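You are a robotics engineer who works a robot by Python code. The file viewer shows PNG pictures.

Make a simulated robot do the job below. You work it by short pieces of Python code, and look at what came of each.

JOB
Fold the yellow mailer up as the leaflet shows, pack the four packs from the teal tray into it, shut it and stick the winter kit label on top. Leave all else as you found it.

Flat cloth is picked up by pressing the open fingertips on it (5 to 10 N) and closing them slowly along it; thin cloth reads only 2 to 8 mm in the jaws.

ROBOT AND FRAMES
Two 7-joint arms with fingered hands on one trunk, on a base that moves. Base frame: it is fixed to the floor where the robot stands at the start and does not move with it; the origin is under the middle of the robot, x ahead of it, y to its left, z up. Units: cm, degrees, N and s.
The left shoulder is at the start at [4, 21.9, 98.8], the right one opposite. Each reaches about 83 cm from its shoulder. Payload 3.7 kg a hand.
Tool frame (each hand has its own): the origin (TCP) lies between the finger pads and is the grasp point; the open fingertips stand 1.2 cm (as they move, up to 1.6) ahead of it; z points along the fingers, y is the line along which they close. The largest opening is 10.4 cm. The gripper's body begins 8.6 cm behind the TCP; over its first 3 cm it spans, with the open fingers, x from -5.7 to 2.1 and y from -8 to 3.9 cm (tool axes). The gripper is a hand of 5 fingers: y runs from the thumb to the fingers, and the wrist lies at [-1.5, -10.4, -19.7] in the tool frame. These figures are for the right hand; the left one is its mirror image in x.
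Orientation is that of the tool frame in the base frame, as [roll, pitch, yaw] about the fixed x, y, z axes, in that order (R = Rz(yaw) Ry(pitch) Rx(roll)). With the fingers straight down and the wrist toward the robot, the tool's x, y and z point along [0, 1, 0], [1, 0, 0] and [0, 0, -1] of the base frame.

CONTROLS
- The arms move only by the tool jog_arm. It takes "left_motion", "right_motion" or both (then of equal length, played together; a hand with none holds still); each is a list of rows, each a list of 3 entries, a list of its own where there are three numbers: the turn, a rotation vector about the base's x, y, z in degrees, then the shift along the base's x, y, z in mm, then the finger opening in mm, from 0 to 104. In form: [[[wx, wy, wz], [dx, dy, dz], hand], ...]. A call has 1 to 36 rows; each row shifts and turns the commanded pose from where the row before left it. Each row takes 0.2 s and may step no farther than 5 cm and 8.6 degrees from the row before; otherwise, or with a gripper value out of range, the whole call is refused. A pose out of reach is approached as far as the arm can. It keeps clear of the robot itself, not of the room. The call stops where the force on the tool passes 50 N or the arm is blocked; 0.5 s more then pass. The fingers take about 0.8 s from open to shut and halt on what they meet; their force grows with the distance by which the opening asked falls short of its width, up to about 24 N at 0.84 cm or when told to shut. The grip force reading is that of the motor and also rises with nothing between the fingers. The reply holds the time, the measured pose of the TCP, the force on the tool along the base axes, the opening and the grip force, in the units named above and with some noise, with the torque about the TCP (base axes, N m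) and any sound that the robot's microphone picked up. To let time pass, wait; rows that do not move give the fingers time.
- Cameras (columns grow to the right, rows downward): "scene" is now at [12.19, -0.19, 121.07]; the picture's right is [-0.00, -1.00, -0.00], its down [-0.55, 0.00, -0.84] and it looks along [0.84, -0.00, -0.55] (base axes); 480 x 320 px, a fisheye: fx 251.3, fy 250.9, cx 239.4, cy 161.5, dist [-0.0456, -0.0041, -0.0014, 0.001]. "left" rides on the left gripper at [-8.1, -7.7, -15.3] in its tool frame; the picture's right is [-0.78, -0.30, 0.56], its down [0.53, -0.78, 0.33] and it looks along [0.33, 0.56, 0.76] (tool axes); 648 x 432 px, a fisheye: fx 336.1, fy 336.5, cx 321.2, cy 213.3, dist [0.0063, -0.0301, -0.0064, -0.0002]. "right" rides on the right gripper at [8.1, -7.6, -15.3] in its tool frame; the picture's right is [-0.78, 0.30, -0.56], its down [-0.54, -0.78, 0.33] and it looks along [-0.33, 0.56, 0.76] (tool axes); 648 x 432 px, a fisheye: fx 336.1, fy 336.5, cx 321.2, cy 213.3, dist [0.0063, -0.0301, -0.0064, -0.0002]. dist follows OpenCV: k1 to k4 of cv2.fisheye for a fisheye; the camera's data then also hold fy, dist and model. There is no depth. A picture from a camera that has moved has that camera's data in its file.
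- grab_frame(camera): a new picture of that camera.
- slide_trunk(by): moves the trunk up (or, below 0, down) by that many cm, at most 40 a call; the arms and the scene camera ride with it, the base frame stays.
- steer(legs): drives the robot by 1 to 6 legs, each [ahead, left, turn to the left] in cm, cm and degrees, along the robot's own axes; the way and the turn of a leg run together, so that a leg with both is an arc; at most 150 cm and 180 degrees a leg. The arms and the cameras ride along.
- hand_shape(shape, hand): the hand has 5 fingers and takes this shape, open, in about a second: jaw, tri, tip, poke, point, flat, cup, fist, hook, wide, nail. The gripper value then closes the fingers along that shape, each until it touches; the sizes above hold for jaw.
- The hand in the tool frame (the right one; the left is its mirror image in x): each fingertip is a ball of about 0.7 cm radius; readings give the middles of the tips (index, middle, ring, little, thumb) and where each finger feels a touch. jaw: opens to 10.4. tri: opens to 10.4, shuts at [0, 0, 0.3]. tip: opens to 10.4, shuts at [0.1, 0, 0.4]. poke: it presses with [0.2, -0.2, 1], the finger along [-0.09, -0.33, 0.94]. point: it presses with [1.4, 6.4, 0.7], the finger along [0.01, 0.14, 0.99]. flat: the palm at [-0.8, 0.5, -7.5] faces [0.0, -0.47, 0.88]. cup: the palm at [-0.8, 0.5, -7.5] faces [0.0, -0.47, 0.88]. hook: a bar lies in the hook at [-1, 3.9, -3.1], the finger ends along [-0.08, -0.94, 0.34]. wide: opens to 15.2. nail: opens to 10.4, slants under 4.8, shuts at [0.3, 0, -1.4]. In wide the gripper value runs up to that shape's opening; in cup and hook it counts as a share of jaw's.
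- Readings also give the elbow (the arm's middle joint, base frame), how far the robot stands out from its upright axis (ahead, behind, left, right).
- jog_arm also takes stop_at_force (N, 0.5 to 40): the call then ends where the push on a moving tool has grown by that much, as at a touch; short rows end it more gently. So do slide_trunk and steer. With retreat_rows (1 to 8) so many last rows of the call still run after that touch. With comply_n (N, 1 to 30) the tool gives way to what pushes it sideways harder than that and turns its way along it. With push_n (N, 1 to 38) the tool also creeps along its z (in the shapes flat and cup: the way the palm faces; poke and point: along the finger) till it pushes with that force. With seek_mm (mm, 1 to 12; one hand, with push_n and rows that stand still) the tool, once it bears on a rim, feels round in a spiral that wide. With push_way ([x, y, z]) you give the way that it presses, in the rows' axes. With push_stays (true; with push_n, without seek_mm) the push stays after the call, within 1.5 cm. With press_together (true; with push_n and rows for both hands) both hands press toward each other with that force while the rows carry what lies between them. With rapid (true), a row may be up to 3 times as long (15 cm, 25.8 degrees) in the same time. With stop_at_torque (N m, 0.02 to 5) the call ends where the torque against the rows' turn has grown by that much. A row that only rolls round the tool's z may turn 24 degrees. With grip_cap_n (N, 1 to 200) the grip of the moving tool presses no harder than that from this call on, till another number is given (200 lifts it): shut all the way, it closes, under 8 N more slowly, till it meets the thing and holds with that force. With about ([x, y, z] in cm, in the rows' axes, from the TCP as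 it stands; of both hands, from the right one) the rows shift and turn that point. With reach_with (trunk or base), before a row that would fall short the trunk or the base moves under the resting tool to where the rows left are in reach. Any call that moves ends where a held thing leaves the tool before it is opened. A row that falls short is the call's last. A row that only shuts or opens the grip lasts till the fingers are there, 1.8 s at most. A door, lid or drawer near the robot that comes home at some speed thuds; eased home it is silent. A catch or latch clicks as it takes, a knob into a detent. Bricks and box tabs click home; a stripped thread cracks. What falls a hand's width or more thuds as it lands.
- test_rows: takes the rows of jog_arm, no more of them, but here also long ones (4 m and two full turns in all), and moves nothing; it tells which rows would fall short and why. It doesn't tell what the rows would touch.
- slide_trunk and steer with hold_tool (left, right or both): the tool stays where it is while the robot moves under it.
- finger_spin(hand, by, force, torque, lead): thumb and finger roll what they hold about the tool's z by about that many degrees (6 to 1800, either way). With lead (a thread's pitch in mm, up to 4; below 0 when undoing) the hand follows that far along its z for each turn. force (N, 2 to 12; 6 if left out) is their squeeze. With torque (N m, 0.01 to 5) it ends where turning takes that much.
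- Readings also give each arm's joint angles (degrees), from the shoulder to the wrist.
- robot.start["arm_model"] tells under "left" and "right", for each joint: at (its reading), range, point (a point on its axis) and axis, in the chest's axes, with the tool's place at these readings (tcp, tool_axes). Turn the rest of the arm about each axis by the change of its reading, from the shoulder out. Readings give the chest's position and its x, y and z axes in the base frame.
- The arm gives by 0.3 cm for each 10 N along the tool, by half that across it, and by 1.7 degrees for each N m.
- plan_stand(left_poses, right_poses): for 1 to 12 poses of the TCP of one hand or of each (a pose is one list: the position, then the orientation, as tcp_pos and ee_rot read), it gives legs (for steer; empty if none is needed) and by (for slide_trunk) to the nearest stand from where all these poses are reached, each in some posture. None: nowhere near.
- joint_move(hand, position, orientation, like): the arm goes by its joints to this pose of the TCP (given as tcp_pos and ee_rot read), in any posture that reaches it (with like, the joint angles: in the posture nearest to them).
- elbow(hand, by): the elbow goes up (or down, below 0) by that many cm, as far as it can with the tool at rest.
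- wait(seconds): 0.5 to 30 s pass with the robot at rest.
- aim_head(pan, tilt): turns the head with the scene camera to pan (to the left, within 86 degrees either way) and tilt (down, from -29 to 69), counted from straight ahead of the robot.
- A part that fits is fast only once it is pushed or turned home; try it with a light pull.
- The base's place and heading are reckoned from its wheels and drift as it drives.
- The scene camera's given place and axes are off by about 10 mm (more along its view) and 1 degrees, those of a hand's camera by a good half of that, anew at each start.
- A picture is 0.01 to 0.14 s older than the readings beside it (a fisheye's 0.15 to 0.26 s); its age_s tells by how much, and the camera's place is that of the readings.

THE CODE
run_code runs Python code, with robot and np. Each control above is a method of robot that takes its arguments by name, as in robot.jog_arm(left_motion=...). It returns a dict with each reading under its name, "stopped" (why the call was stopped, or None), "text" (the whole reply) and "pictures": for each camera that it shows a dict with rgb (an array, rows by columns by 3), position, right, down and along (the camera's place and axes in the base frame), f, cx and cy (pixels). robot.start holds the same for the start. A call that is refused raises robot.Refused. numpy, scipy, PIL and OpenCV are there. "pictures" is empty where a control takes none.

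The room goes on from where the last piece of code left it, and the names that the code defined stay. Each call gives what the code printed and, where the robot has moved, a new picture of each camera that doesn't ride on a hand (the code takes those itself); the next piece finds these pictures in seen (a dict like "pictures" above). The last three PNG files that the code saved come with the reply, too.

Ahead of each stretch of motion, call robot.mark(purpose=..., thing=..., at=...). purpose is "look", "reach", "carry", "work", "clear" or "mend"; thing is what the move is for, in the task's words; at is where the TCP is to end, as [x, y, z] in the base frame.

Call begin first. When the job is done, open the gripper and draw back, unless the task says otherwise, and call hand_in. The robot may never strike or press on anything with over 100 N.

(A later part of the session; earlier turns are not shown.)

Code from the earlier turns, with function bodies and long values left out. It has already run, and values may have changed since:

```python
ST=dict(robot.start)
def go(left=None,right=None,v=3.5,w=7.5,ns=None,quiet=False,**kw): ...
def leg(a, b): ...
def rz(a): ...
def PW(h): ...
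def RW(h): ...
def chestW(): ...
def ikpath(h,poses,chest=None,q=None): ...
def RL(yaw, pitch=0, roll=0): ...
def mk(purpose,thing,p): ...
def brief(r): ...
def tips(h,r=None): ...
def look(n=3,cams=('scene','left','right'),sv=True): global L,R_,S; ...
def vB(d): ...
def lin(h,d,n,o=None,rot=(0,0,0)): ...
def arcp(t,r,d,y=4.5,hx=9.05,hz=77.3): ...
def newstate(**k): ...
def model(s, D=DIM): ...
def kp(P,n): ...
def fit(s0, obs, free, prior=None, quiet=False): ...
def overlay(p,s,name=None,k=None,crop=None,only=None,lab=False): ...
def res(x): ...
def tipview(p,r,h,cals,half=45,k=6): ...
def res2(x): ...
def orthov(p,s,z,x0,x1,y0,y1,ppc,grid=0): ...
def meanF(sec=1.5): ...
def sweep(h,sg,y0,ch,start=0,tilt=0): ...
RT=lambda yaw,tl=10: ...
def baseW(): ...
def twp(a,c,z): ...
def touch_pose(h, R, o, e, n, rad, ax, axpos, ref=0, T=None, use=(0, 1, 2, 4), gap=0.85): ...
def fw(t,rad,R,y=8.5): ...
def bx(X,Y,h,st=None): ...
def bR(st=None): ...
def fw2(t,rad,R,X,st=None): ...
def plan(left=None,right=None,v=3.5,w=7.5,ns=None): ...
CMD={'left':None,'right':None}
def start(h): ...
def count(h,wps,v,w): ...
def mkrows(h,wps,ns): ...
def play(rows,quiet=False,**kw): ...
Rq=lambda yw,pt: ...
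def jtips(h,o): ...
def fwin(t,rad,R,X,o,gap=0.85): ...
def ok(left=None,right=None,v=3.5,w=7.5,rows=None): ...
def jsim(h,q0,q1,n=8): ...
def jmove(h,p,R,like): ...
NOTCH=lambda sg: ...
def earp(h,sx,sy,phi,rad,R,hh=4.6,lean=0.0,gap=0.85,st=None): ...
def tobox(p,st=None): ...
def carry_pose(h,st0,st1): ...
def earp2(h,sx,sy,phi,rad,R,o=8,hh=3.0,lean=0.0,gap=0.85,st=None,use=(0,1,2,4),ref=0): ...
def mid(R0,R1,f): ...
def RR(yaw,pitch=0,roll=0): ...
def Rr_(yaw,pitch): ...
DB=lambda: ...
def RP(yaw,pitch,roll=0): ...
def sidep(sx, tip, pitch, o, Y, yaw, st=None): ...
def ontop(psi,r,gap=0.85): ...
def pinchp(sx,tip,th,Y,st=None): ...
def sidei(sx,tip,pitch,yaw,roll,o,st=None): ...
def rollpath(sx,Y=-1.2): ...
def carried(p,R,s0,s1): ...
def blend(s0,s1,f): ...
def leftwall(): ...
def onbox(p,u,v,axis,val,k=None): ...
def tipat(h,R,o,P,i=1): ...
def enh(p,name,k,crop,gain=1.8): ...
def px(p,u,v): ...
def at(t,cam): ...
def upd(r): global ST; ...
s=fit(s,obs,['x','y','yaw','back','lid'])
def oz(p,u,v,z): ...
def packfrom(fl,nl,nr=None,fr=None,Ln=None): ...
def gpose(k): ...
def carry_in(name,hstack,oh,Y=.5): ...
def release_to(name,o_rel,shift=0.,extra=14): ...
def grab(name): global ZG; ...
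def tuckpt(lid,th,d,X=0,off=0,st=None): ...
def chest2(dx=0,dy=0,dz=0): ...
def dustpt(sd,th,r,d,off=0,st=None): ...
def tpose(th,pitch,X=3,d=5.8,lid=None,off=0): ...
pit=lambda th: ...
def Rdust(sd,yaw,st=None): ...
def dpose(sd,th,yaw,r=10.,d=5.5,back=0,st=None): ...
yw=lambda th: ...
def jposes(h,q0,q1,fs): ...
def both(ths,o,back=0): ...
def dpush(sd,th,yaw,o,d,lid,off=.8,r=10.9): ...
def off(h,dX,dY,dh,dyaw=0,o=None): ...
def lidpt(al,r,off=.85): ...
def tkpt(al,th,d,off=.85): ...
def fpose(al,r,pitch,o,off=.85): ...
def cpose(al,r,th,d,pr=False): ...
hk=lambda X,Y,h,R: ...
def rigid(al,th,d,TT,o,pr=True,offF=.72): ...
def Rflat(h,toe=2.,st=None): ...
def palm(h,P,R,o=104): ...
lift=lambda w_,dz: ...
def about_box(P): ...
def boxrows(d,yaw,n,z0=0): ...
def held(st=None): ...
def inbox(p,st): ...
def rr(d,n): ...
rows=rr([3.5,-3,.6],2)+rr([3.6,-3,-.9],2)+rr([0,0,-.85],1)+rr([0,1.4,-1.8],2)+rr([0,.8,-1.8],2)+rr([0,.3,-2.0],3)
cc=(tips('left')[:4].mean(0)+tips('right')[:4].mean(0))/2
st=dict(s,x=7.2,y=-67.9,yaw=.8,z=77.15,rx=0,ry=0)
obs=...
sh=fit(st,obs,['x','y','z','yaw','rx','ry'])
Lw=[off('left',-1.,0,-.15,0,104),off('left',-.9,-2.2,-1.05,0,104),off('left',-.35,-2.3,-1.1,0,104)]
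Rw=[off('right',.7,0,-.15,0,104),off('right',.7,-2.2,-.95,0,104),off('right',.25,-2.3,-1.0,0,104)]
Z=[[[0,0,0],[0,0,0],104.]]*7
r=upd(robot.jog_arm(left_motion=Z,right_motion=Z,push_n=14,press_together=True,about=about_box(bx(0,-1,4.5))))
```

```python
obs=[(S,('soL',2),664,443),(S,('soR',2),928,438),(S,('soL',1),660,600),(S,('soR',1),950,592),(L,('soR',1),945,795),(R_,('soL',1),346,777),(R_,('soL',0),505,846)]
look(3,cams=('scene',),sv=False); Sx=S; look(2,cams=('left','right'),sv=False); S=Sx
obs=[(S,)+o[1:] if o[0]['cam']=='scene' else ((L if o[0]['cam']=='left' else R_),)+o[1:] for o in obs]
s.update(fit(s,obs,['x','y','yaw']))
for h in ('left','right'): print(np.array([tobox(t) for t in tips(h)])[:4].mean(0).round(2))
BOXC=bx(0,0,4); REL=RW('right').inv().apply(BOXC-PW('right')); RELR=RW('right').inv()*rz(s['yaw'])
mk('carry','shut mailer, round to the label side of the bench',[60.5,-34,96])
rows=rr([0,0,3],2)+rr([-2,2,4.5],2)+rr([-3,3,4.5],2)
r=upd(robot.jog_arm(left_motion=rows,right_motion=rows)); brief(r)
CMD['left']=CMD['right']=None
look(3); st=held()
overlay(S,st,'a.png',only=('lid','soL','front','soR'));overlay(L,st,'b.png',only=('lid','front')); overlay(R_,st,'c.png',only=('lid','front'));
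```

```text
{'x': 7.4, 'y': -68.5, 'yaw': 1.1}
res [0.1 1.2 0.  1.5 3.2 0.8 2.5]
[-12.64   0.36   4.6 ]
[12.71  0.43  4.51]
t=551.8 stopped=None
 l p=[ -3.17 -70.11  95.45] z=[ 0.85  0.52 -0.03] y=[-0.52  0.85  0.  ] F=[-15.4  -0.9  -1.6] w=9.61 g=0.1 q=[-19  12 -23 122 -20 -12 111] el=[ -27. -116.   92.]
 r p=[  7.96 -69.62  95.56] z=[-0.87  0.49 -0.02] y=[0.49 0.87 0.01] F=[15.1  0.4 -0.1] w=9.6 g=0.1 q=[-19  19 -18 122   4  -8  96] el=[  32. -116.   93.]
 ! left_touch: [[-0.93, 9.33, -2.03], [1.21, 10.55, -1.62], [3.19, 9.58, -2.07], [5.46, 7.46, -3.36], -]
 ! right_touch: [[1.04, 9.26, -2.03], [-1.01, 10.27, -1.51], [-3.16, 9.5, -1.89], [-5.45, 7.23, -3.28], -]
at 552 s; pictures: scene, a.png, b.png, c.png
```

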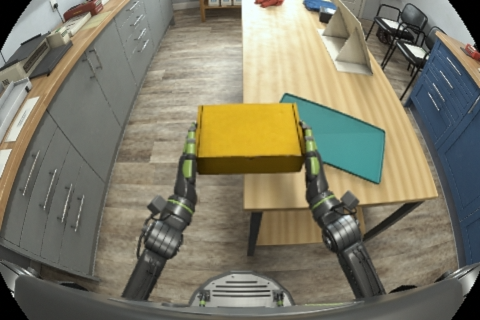

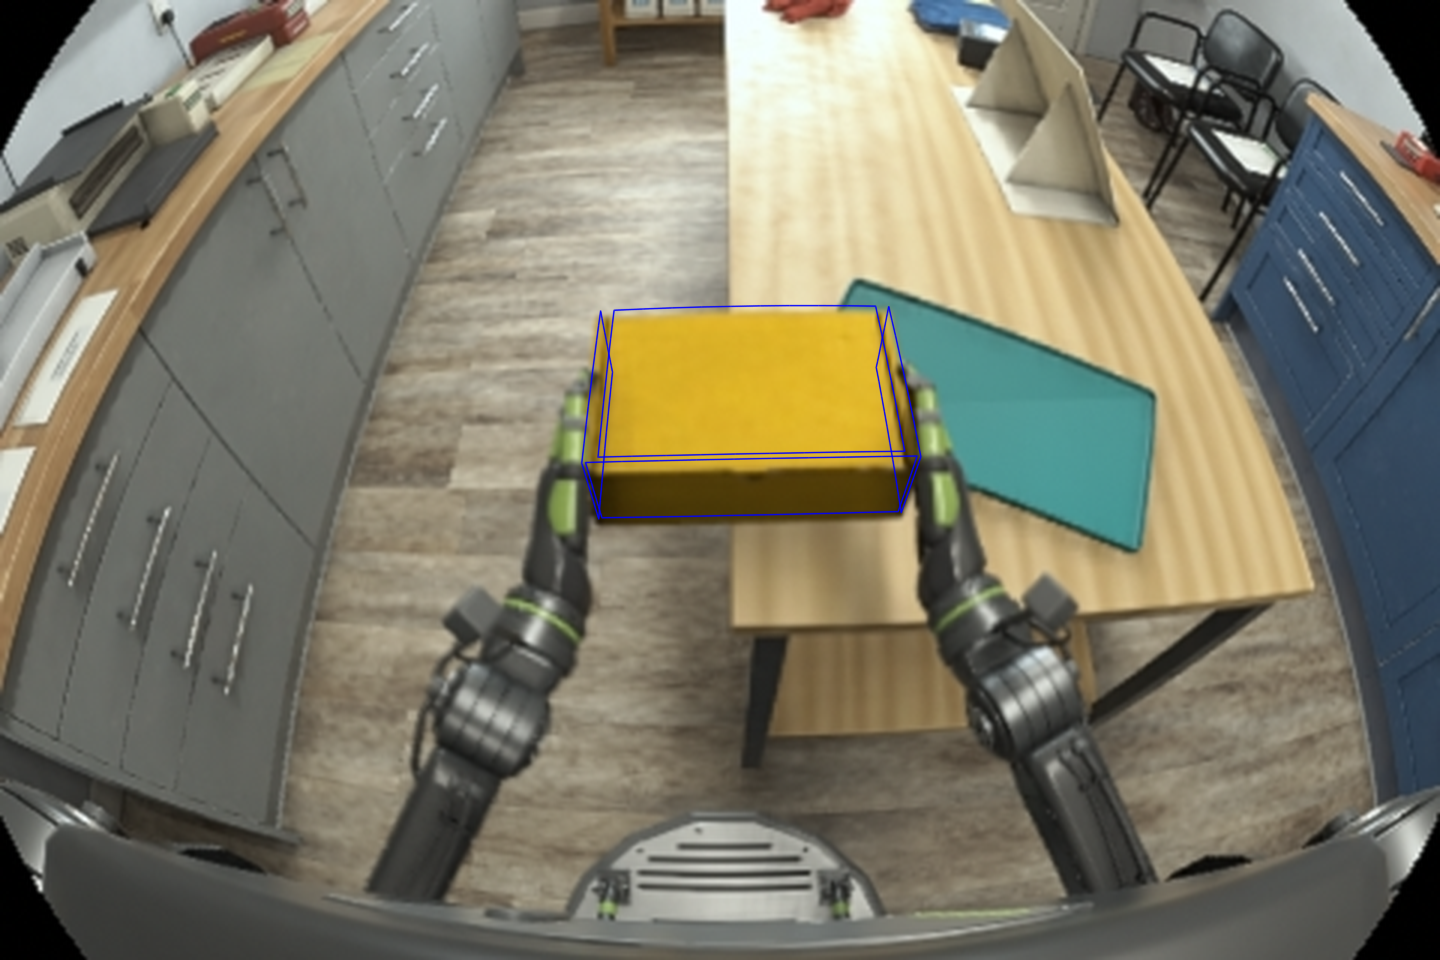

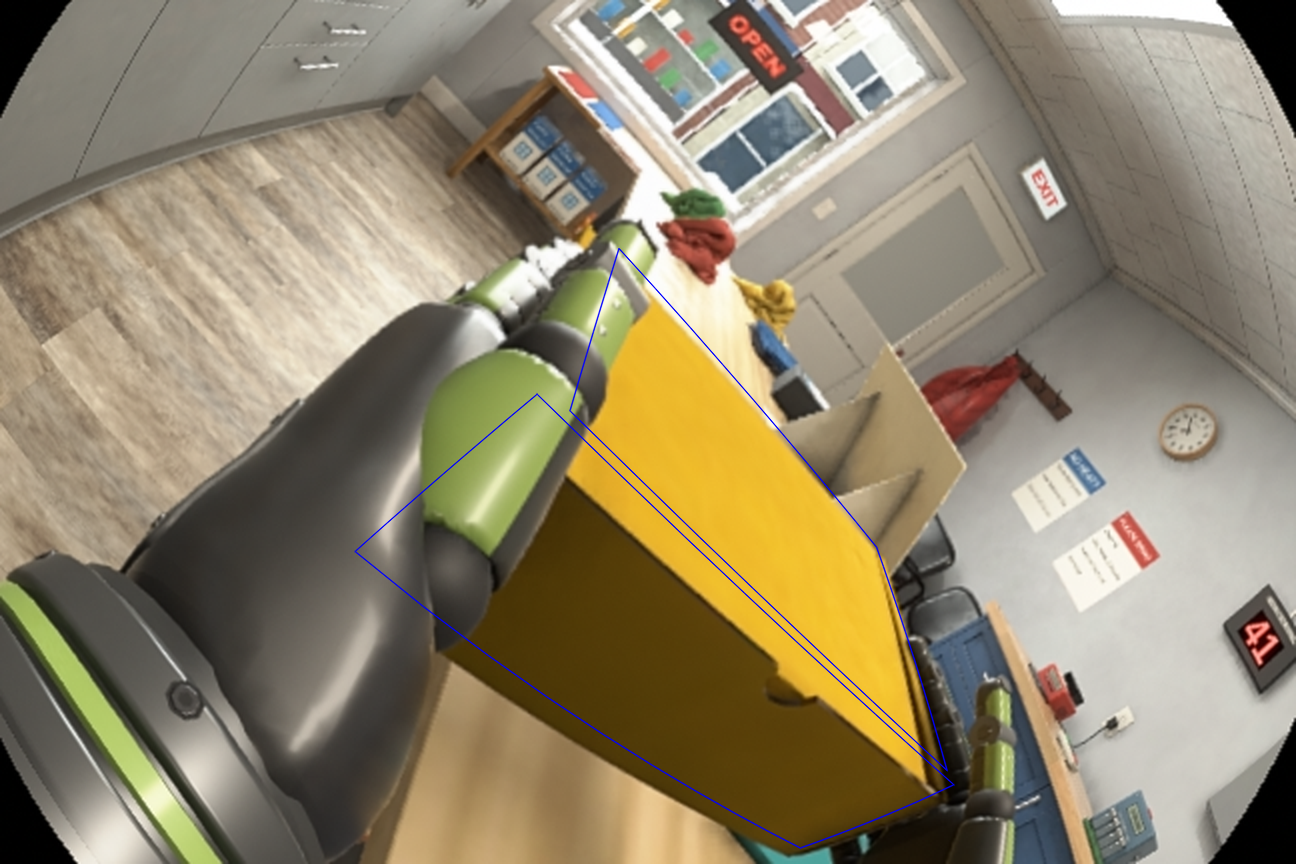

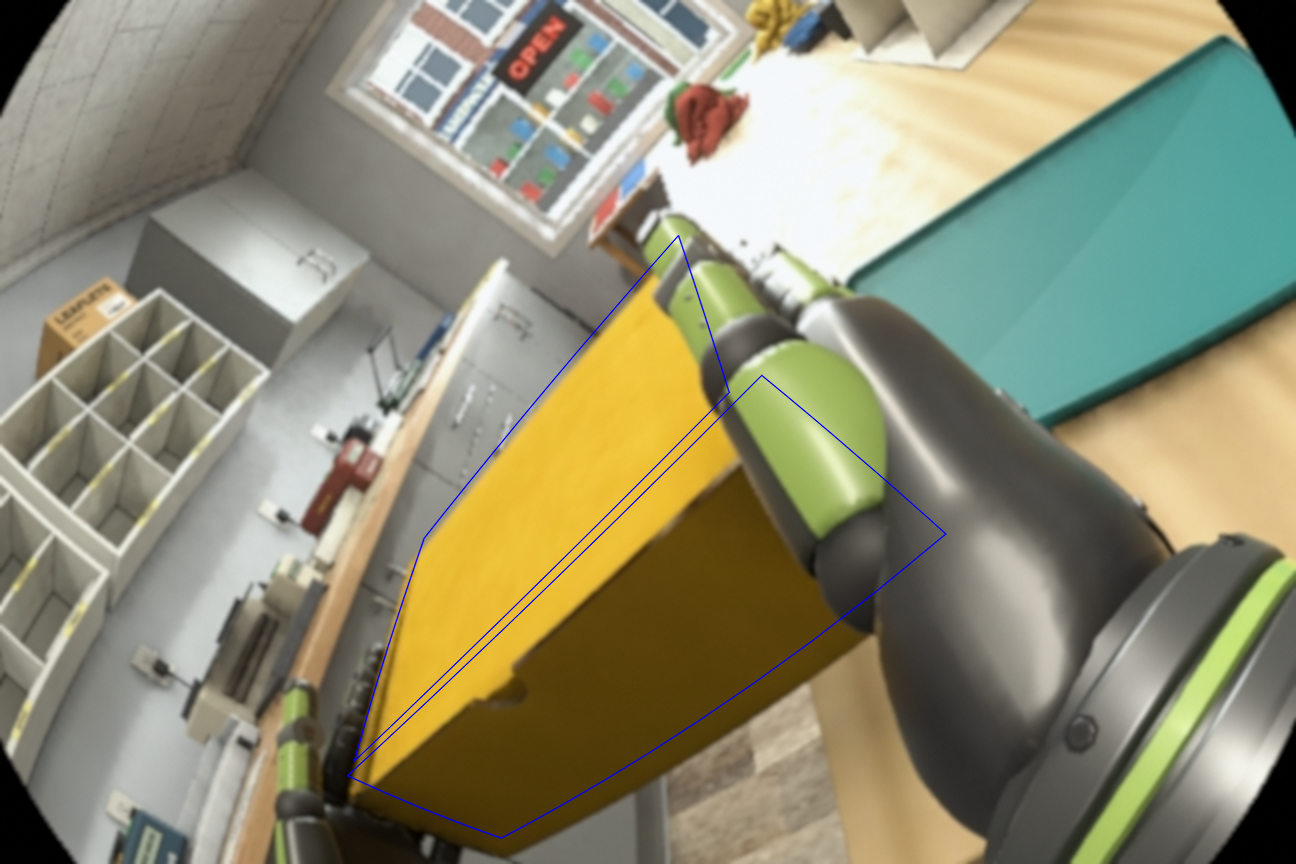

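```python
legs=[leg(np.array(baseW()),np.array((71.,-113.,90.)))]; print(legs)
t0=ST['time']
r=upd(robot.steer(legs=legs)); brief(r); print(baseW(),r['time']-t0)
CMD['left']=CMD['right']=None
look(2); st=held()
overlay(S,st,'a.png',only=('lid','soL','front','soR'));overlay(L,st,'b.png',only=('lid','front')); overlay(R_,st,'c.png',only=('lid','front'));
```

```text
[[-1.73, -71.01, 0.0]]
t=575.1 stopped=None
 l p=[ 66.87 -71.88  95.58] z=[ 0.84  0.54 -0.03] y=[-0.54  0.84  0.01] F=[-15.2  -0.8  -1. ] w=0.01 g=0.1 q=[-19  11 -23 122 -21 -12 111] el=[  44. -118.   92.]
 r p=[ 77.86 -71.21  95.53] z=[-0.88  0.48 -0.02] y=[0.48 0.88 0.01] F=[15.5  1.  -1.5] w=0.01 g=0.0 q=[-19  19 -18 122   4  -8  96] el=[ 103. -116.   92.]
 ! left_touch: [[-0.7, 9.46, -2.09], [1.09, 10.41, -1.59], [3.32, 9.48, -1.95], [5.51, 7.36, -3.25], -]
 ! right_touch: [[0.67, 9.53, -2.15], [-1.11, 10.39, -1.57], [-3.34, 9.55, -1.98], [-5.52, 7.38, -3.25], -]
(np.float64(70.6117835818522), np.float64(-113.36158888303814), 90.5) 23.300000000000068
at 575 s; pictures: scene, a.png, b.png, c.png
```

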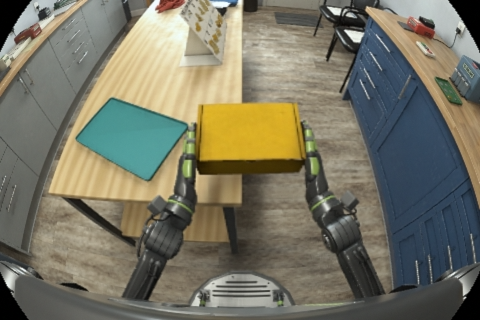

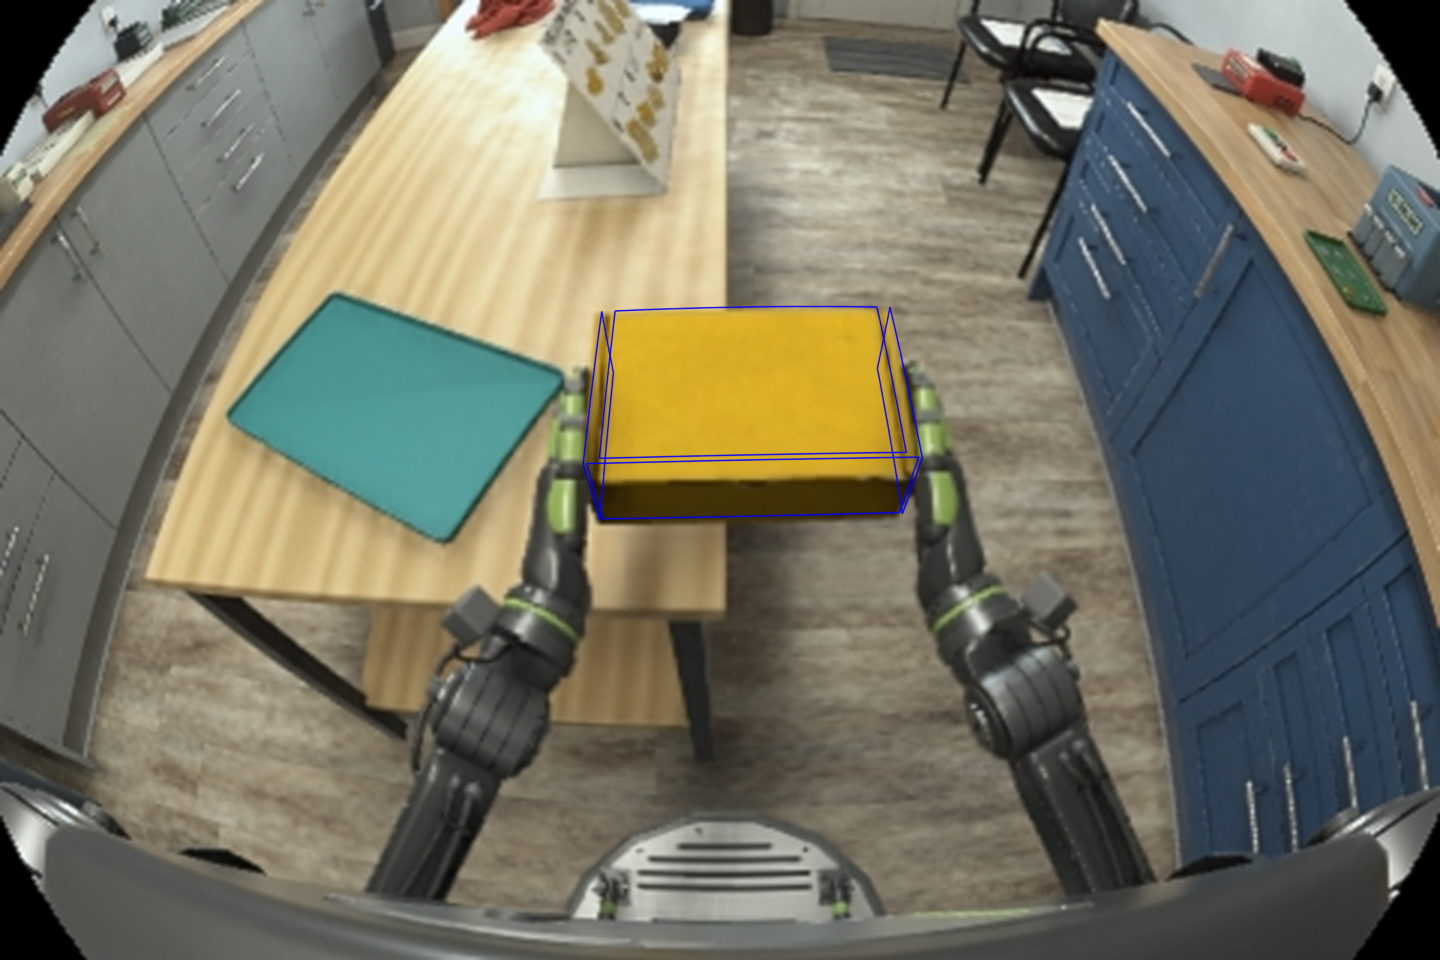

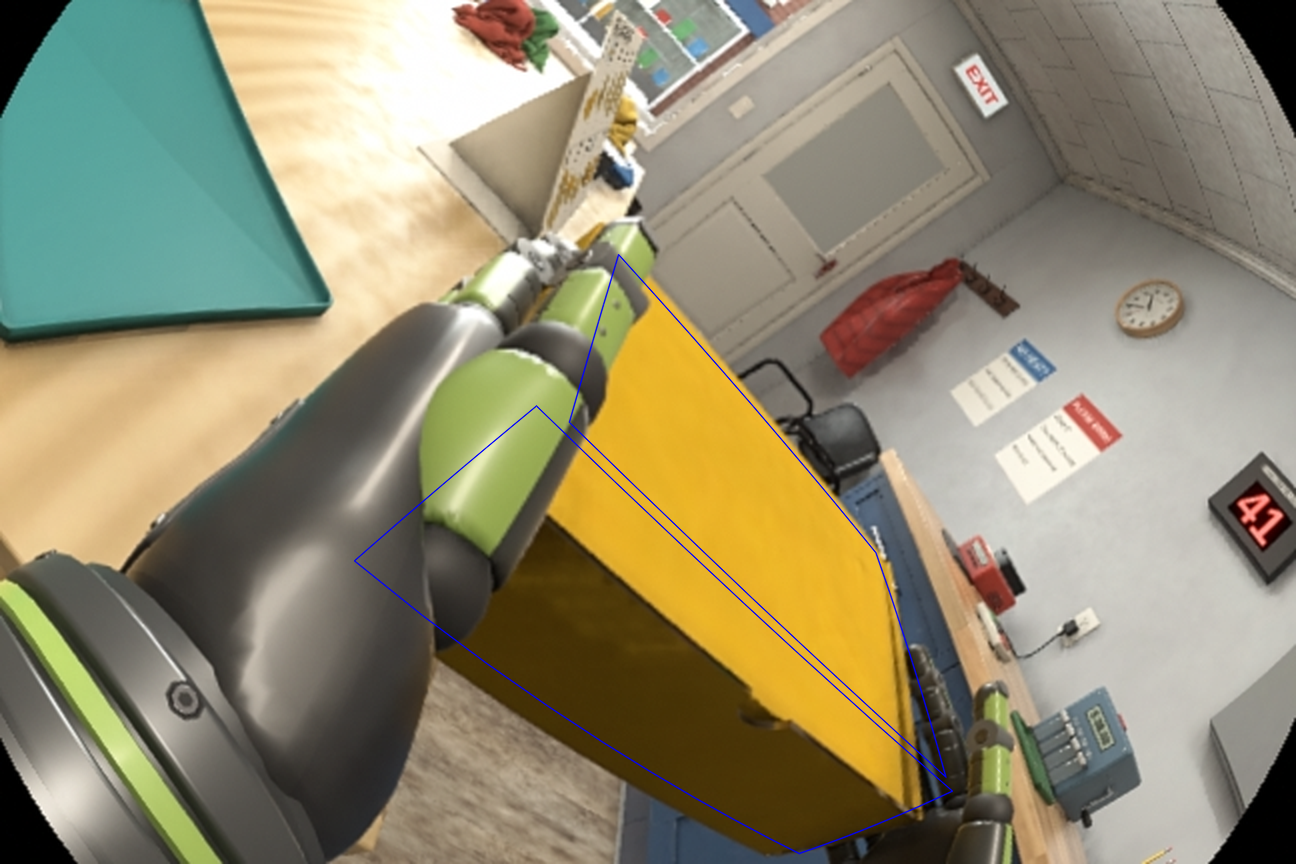

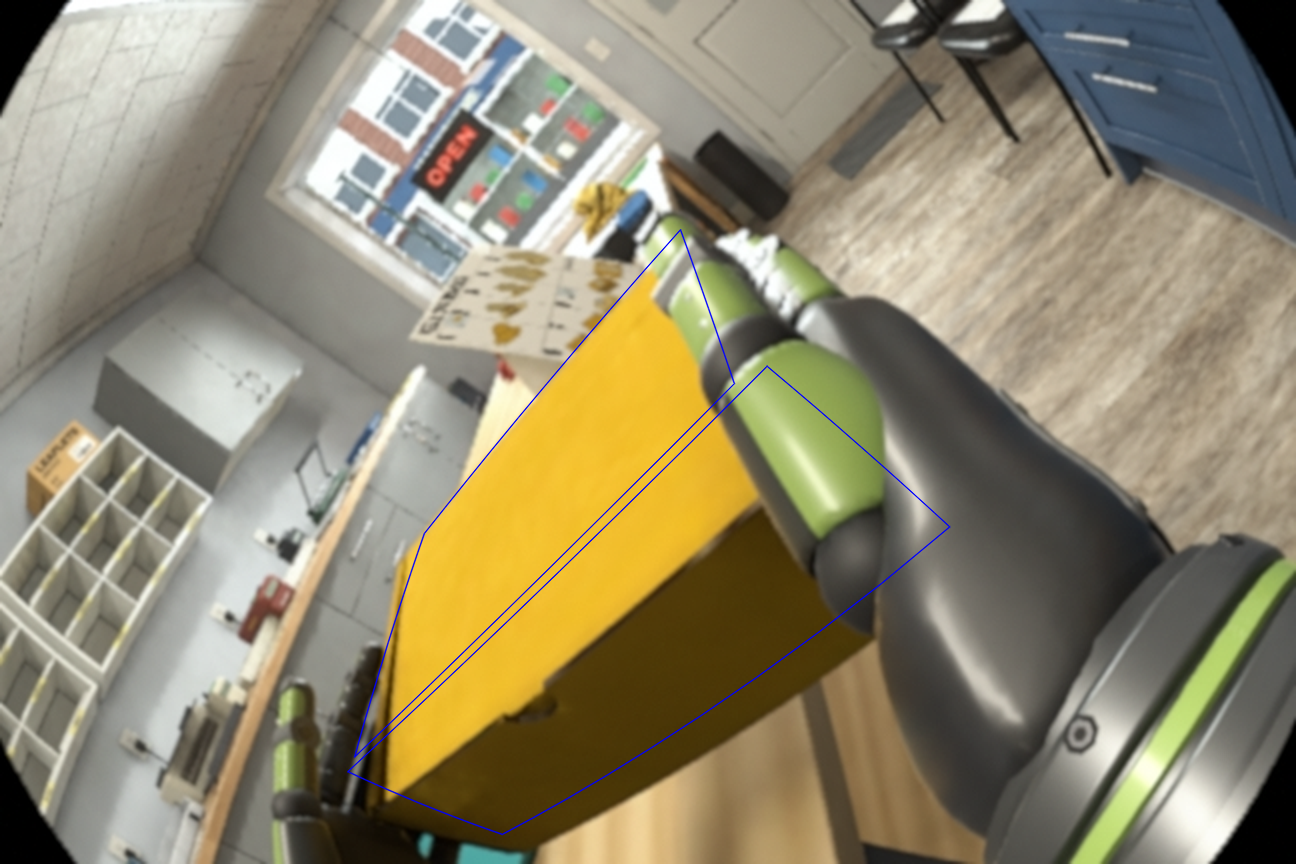

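```python
print('bench corner',oz(S,724,610,77).round(1),'edge',oz(S,727,40,77).round(1),'cabinet foot',oz(S,1030,297,0).round(0),oz(S,1125,550,0).round(0),oz(S,1172,800,0).round(0),'counter',oz(S,1098,25,90).round(0),oz(S,1438,620,90).round(0),'chair feet',oz(S,1021,276,0).round(0),oz(S,981,182,0).round(0),oz(S,942,108,0).round(0))
legs=[leg(np.array(baseW()),np.array((108.,-44.,180.)))]; print(legs)
t0=ST['time']
if oz(S,1125,550,0)[0]>148:
    r=upd(robot.steer(legs=legs)); brief(r); print(baseW(),r['time']-t0)
CMD['left']=CMD['right']=None
look(2); st=held()
overlay(S,st,'a.png',only=('lid','soL','front','soR'));overlay(L,st,'b.png',only=('lid','front')); overlay(R_,st,'c.png',only=('lid','front'));
```

```text
bench corner [ 70.4 -75.6  77. ] edge [69.9 45.5 77. ] cabinet foot [157.  52.   0.] [163. -31.   0.] [164. -91.   0.] counter [151.  49.  90.] [149. -88.  90.] chair feet [157.  61.   0.] [156. 111.   0.] [154. 165.   0.]
[[24.72, -83.85, 89.5]]
t=605.6 stopped=None
 l p=[ 68.3  -44.86  95.58] z=[-0.5   0.86 -0.03] y=[-0.86 -0.5   0.  ] F=[  0.5 -14.6  -1.1] w=9.59 g=0.1 q=[-19  11 -23 122 -20 -12 111] el=[113. -70.  92.]
 r p=[ 68.27 -33.76  95.59] z=[-0.51 -0.86 -0.02] y=[-0.86  0.51  0.01] F=[-0.4 14.7 -2. ] w=9.61 g=0.1 q=[-19  19 -18 122   4  -8  96] el=[114. -11.  93.]
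 ! left_touch: [[-0.67, 9.64, -2.14], [1.0, 10.44, -1.78], [3.29, 9.74, -2.19], [5.4, 7.39, -3.48], -]
 ! right_touch: [-, [-1.03, 10.34, -1.51], [-3.2, 9.52, -2.02], [-5.48, 7.39, -3.19], -]
 ! cut short: leg 1
(np.float64(109.3029752146193), np.float64(-42.55346653795338), 178.5) 30.5
at 606 s; pictures: scene, a.png, b.png, c.png
```

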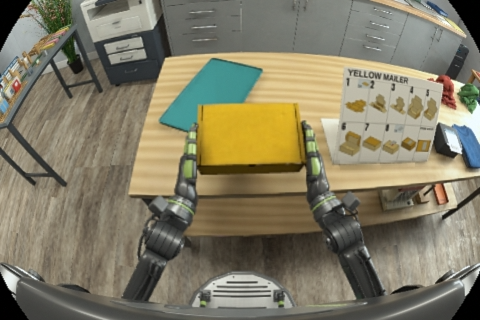

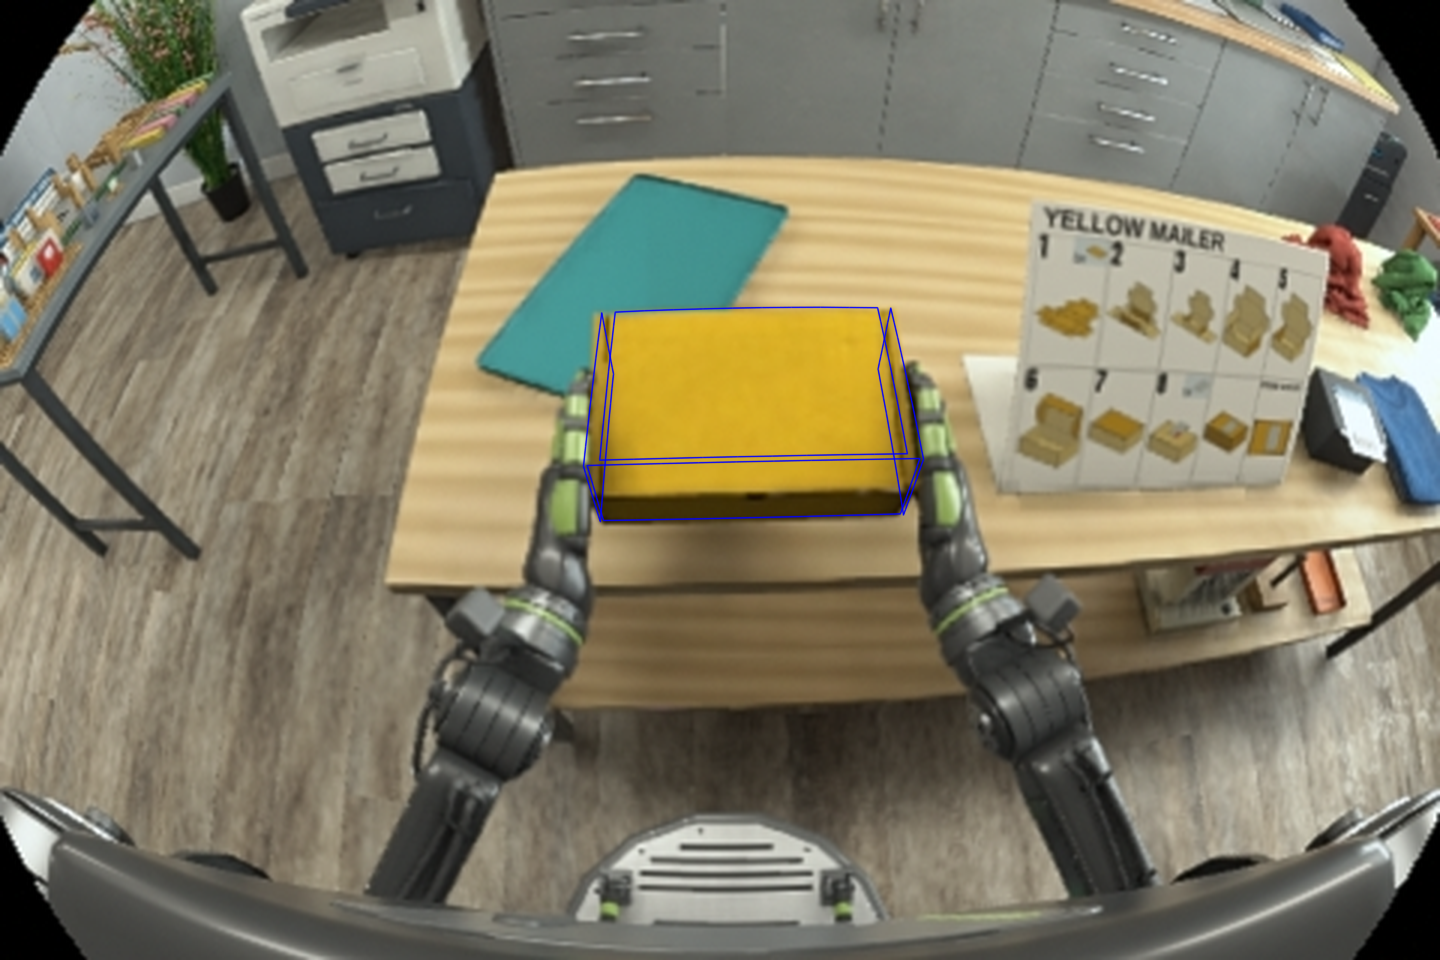

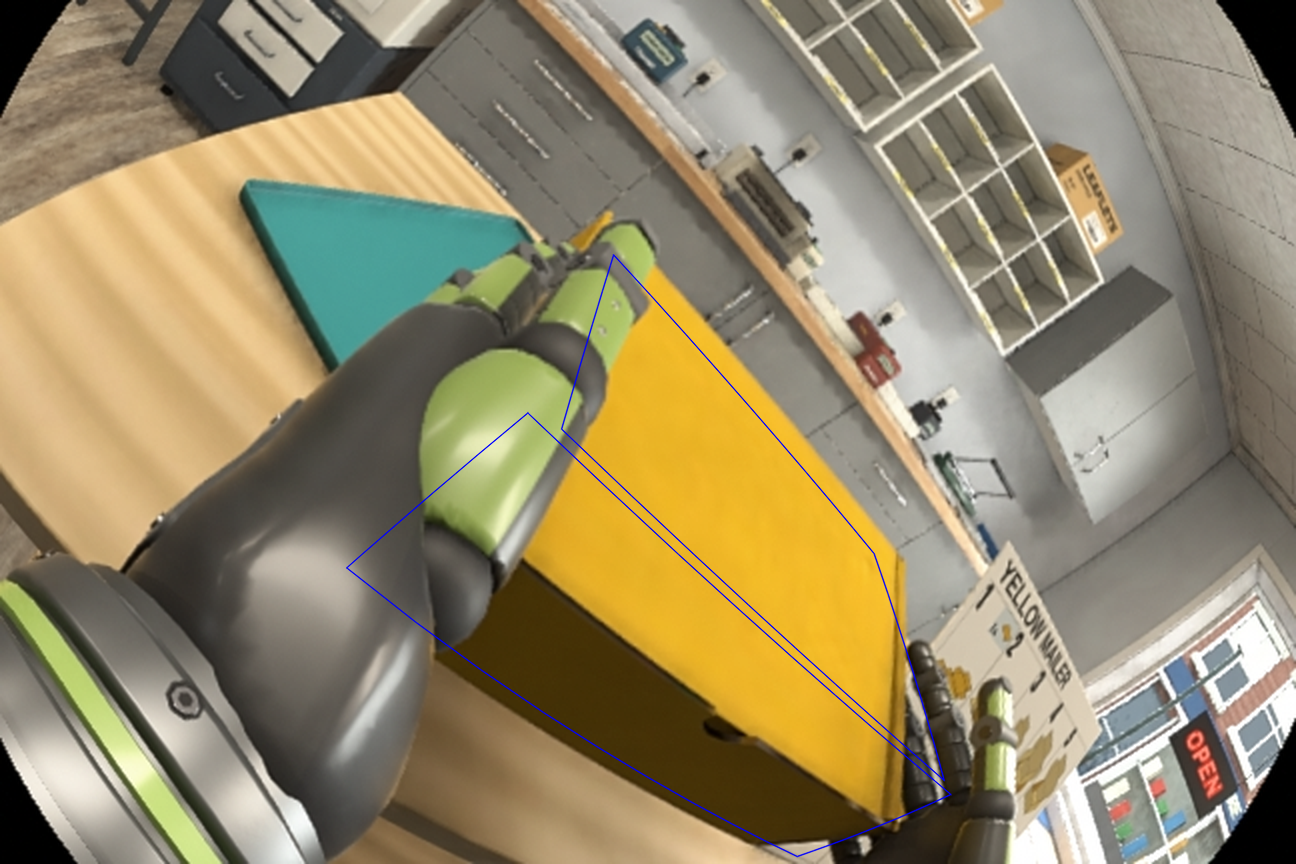

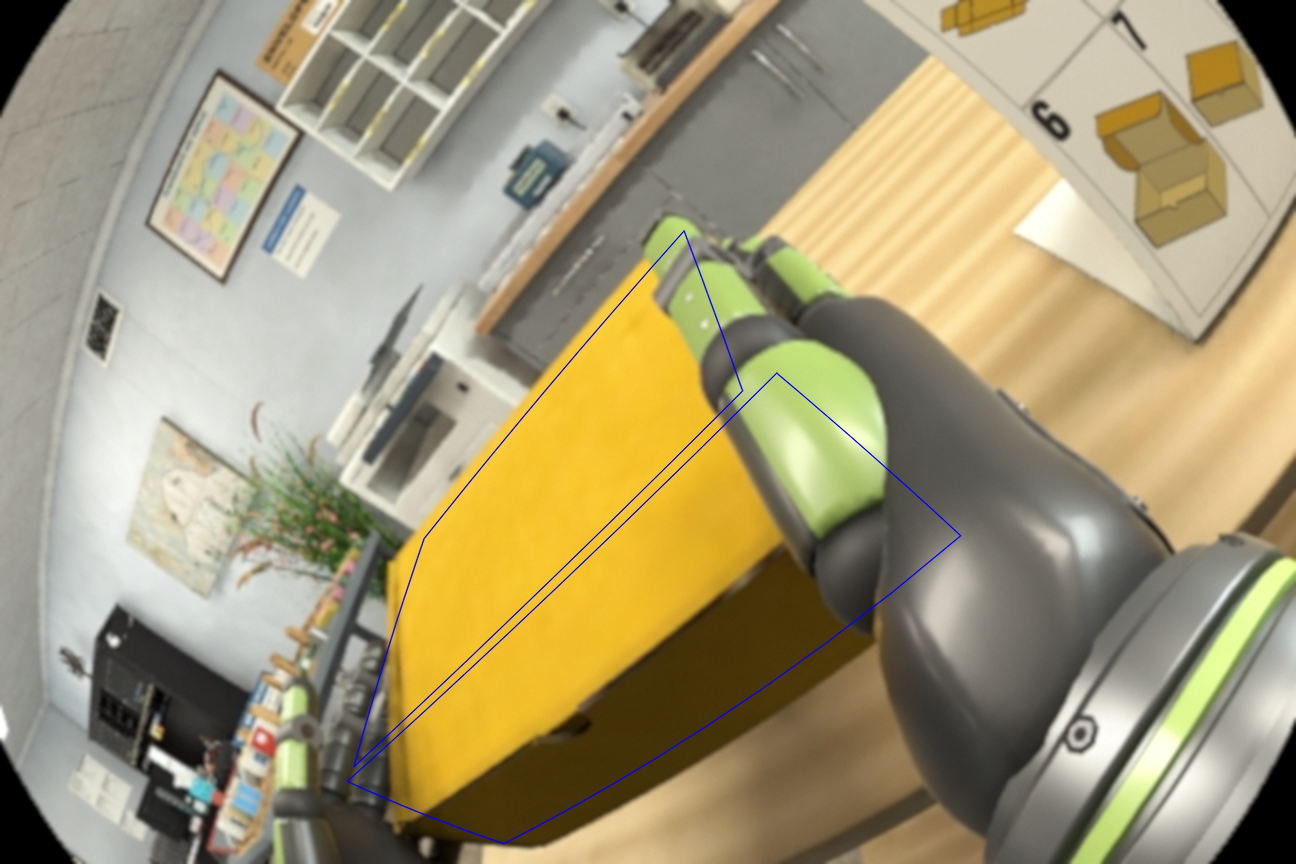

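```python
obs=[(S,('soL',2),594,314),(S,('soR',2),893,309),(S,('soL',1),594,495),(S,('soR',1),912,488),
(L,('soR',2),903,561),(L,('soR',1),900,822),(R_,('soL',2),388,562),(R_,('soL',1),397,826),(L,NOTCH(-1),714,708),(L,NOTCH(1),752,737),(R_,NOTCH(1),577,712),(R_,NOTCH(-1),535,737)]
sh=fit(dict(st,rx=14),obs,['x','y','z','yaw','rx','ry'])
for h in ('left','right'): print(np.array([inbox(t,sh) for t in tips(h)]).round(2))
print(model(sh)['floor'][4].round(1))
A1,A2,A3=oz(S,386,581,77),oz(S,1100,566,77),oz(S,1430,530,77); print('edge',A1.round(1),A2.round(1),A3.round(1),'far corner',oz(S,496,174,77).round(1))
T1,T2,T3=oz(S,478,364,78.3),oz(S,637,173,78.3),oz(S,789,208,78.3); print('tray',T1.round(1),T2.round(1),T3.round(1),'4th',(T1+T3-T2).round(1))
print('leaflet',oz(S,1000,493,77).round(1),oz(S,964,356,77).round(1),oz(S,1283,484,77).round(1),oz(R_,1197,344,77).round(1),oz(R_,1014,231,77).round(1))
print(tips('left')[:4].mean(0).round(1),tips('right')[:4].mean(0).round(1))
overlay(S,sh,'a.png',only=('lid','soL','front','soR'));overlay(L,sh,'b.png',only=('lid','front','soR'));
```

```text
{'x': 60.7, 'y': -39.3, 'z': 88.5, 'yaw': 89.7, 'rx': 14.8, 'ry': -0.9}
res [0.6 1.6 3.6 0.1 0.4 3.1 1.  0.5 0.9 0.2 2.5 1.9]
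[[-12.43   1.65   8.44]
 [-12.82   2.02   6.12]
 [-12.8    0.59   4.21]
 [-12.8   -2.48   2.81]
 [-12.17  -1.95  12.36]]
[[12.6   1.77  8.08]
 [12.68  2.15  5.67]
 [12.72  0.71  3.76]
 [12.59 -2.34  2.24]
 [12.55 -1.91 12.11]]
[[ 68.  -51.4  86.3]
 [ 68.2 -27.2  86.7]
 [ 53.4 -27.1  90.6]
 [ 53.2 -51.3  90.2]]
edge [ 69.  -75.3  77. ] [69.8 -2.8 77. ] [70.1 64.1 77. ] far corner [ -0.4 -75.2  77. ]
tray [ 42.  -69.   78.3] [  4.9 -52.3  78.3] [ 15.  -30.9  78.3] 4th [ 52.1 -47.7  78.3]
leaflet [ 60.7 -12.5  77. ] [ 41.7 -12.3  77. ] [60.9 30.1 77. ] [ 61.  -13.3  77. ] [ 42.  -13.3  77. ]
[ 61.6 -52.1  93.6] [ 61.5 -26.7  93.6]
at 606 s; pictures: a.png, b.png
```

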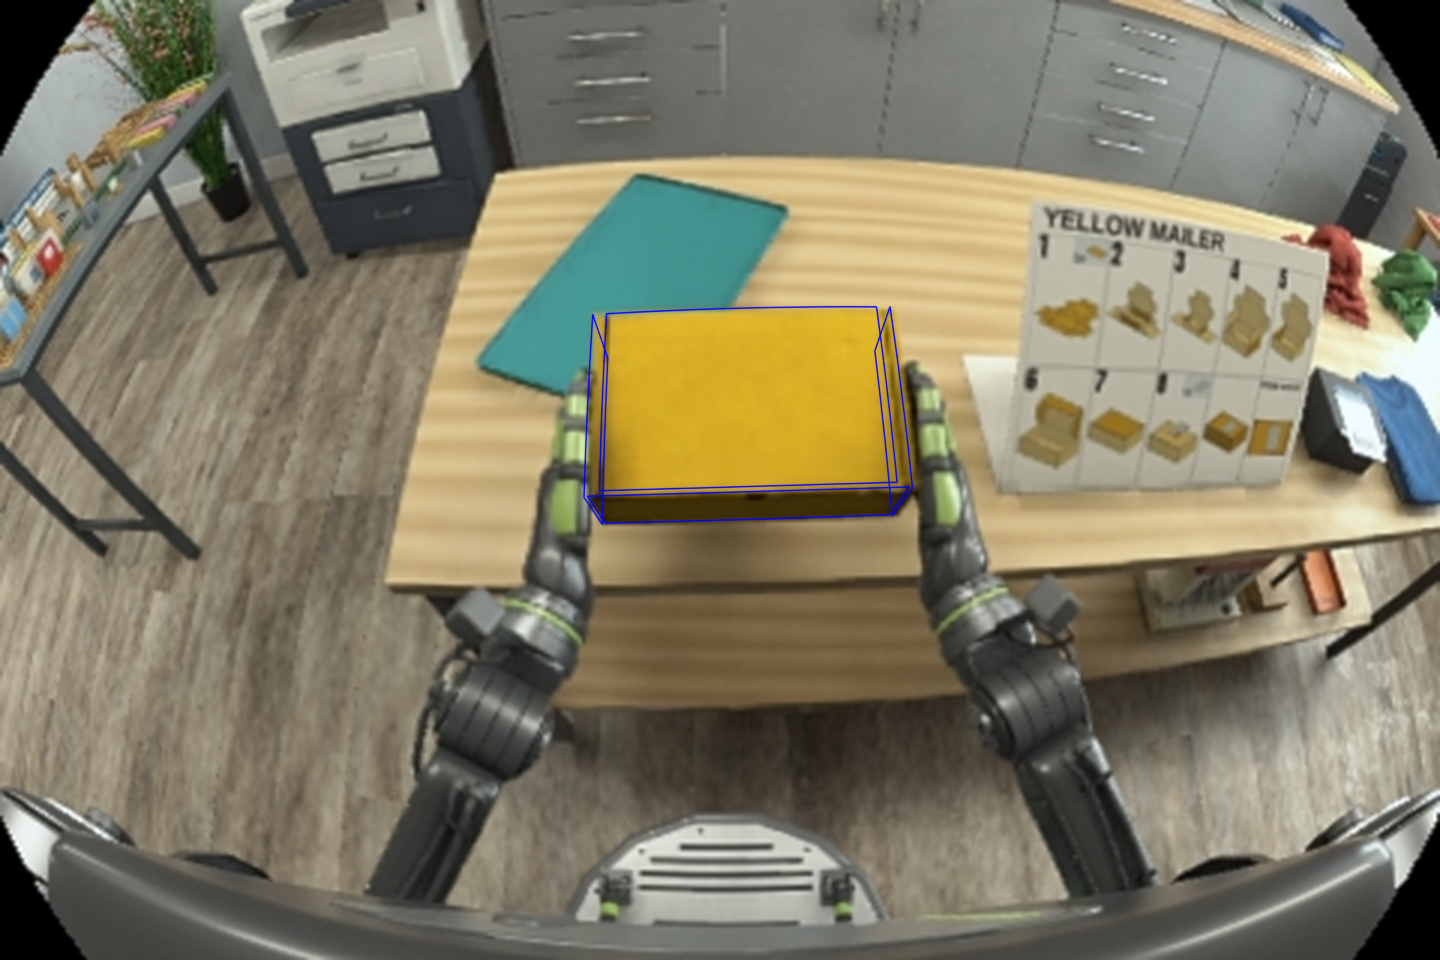

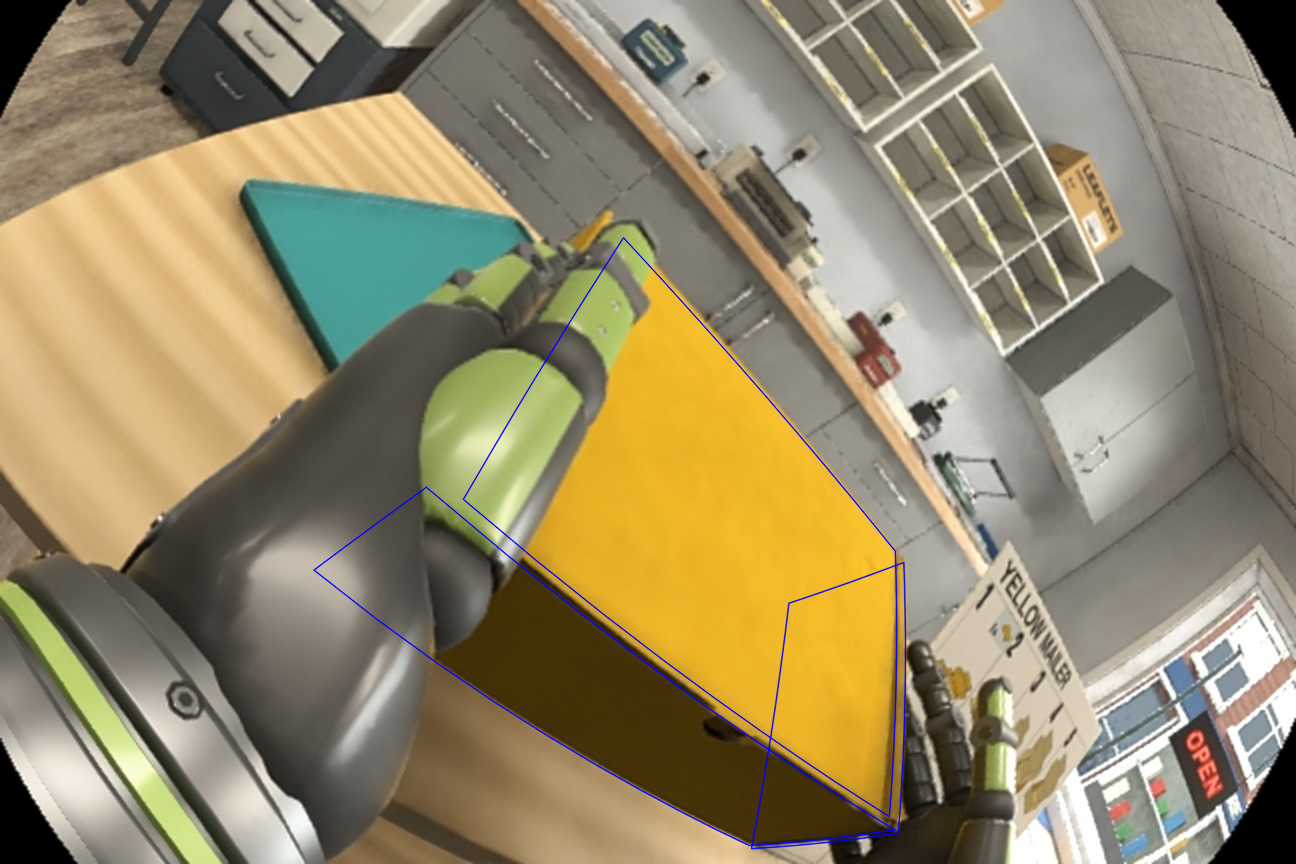

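```python
rows=rr([-2.4,4.8,-2],2)+rr([-1.1,2.3,-3],2)+rr([0,0,-3.7],2)+rr([0,0,-2.7],5)
t=robot.test_rows(left_motion=rows,right_motion=rows)['text']; print(t[:150])
mk('carry','shut mailer, down on the bench',PW('right')+[-3.5,7.1,-11.4])
if t.startswith('every row'):
    r=upd(robot.jog_arm(left_motion=rows,right_motion=rows)); brief(r)
CMD['left']=CMD['right']=None
look(2)
s.update(x=58.5,y=-32.3,yaw=89.7,z=77.15,rx=0,ry=0)
overlay(S,s,'a.png',only=('lid','soL','front','soR'));overlay(L,s,'b.png',only=('lid','front')); overlay(R_,s,'c.png',only=('lid','front'));
for h in ('left','right'): print(np.array([tobox(t) for t in tips(h)]).round(2))
```

```text
every row is in reach
left fingertips at the last pose, as now bent (base frame): [[43.0, 18.8, 85.5], [43.7, 19.6, 83.2], [42.9, 19.1, 81.1], [40.6, 
t=608.4 stopped=None
 l p=[ 64.95 -37.73  84.3 ] z=[-0.51  0.86 -0.03] y=[-0.86 -0.51  0.01] F=[-0.2 -3.5  1.7] w=9.59 g=0.0 q=[-13  -7 -19  90 -20  10  97] el=[110. -60.  91.]
 r p=[ 64.73 -26.52  84.26] z=[-0.52 -0.86 -0.02] y=[-0.86  0.52  0.02] F=[-0.6  2.8  2.6] w=9.61 g=0.0 q=[-11  27 -20  93  11  17  98] el=[110.  -7.  93.]
 ! left_touch: [-, [0.79, 10.3, -1.5], [3.16, 9.44, -1.85], [5.3, 7.26, -3.07], -]
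 ! right_touch: [-, [-0.85, 10.3, -1.38], [-3.33, 9.47, -1.9], -, -]
[[-12.56   0.51   8.5 ]
 [-12.65   1.57   6.39]
 [-12.6    0.61   4.02]
 [-12.52  -1.89   1.82]
 [-12.22  -3.95  11.34]]
[[12.78  0.84  8.51]
 [12.9   1.92  6.54]
 [12.95  0.96  4.07]
 [12.92 -1.49  1.9 ]
 [12.62 -3.76 11.44]]
at 608 s; pictures: scene, a.png, b.png, c.png
```

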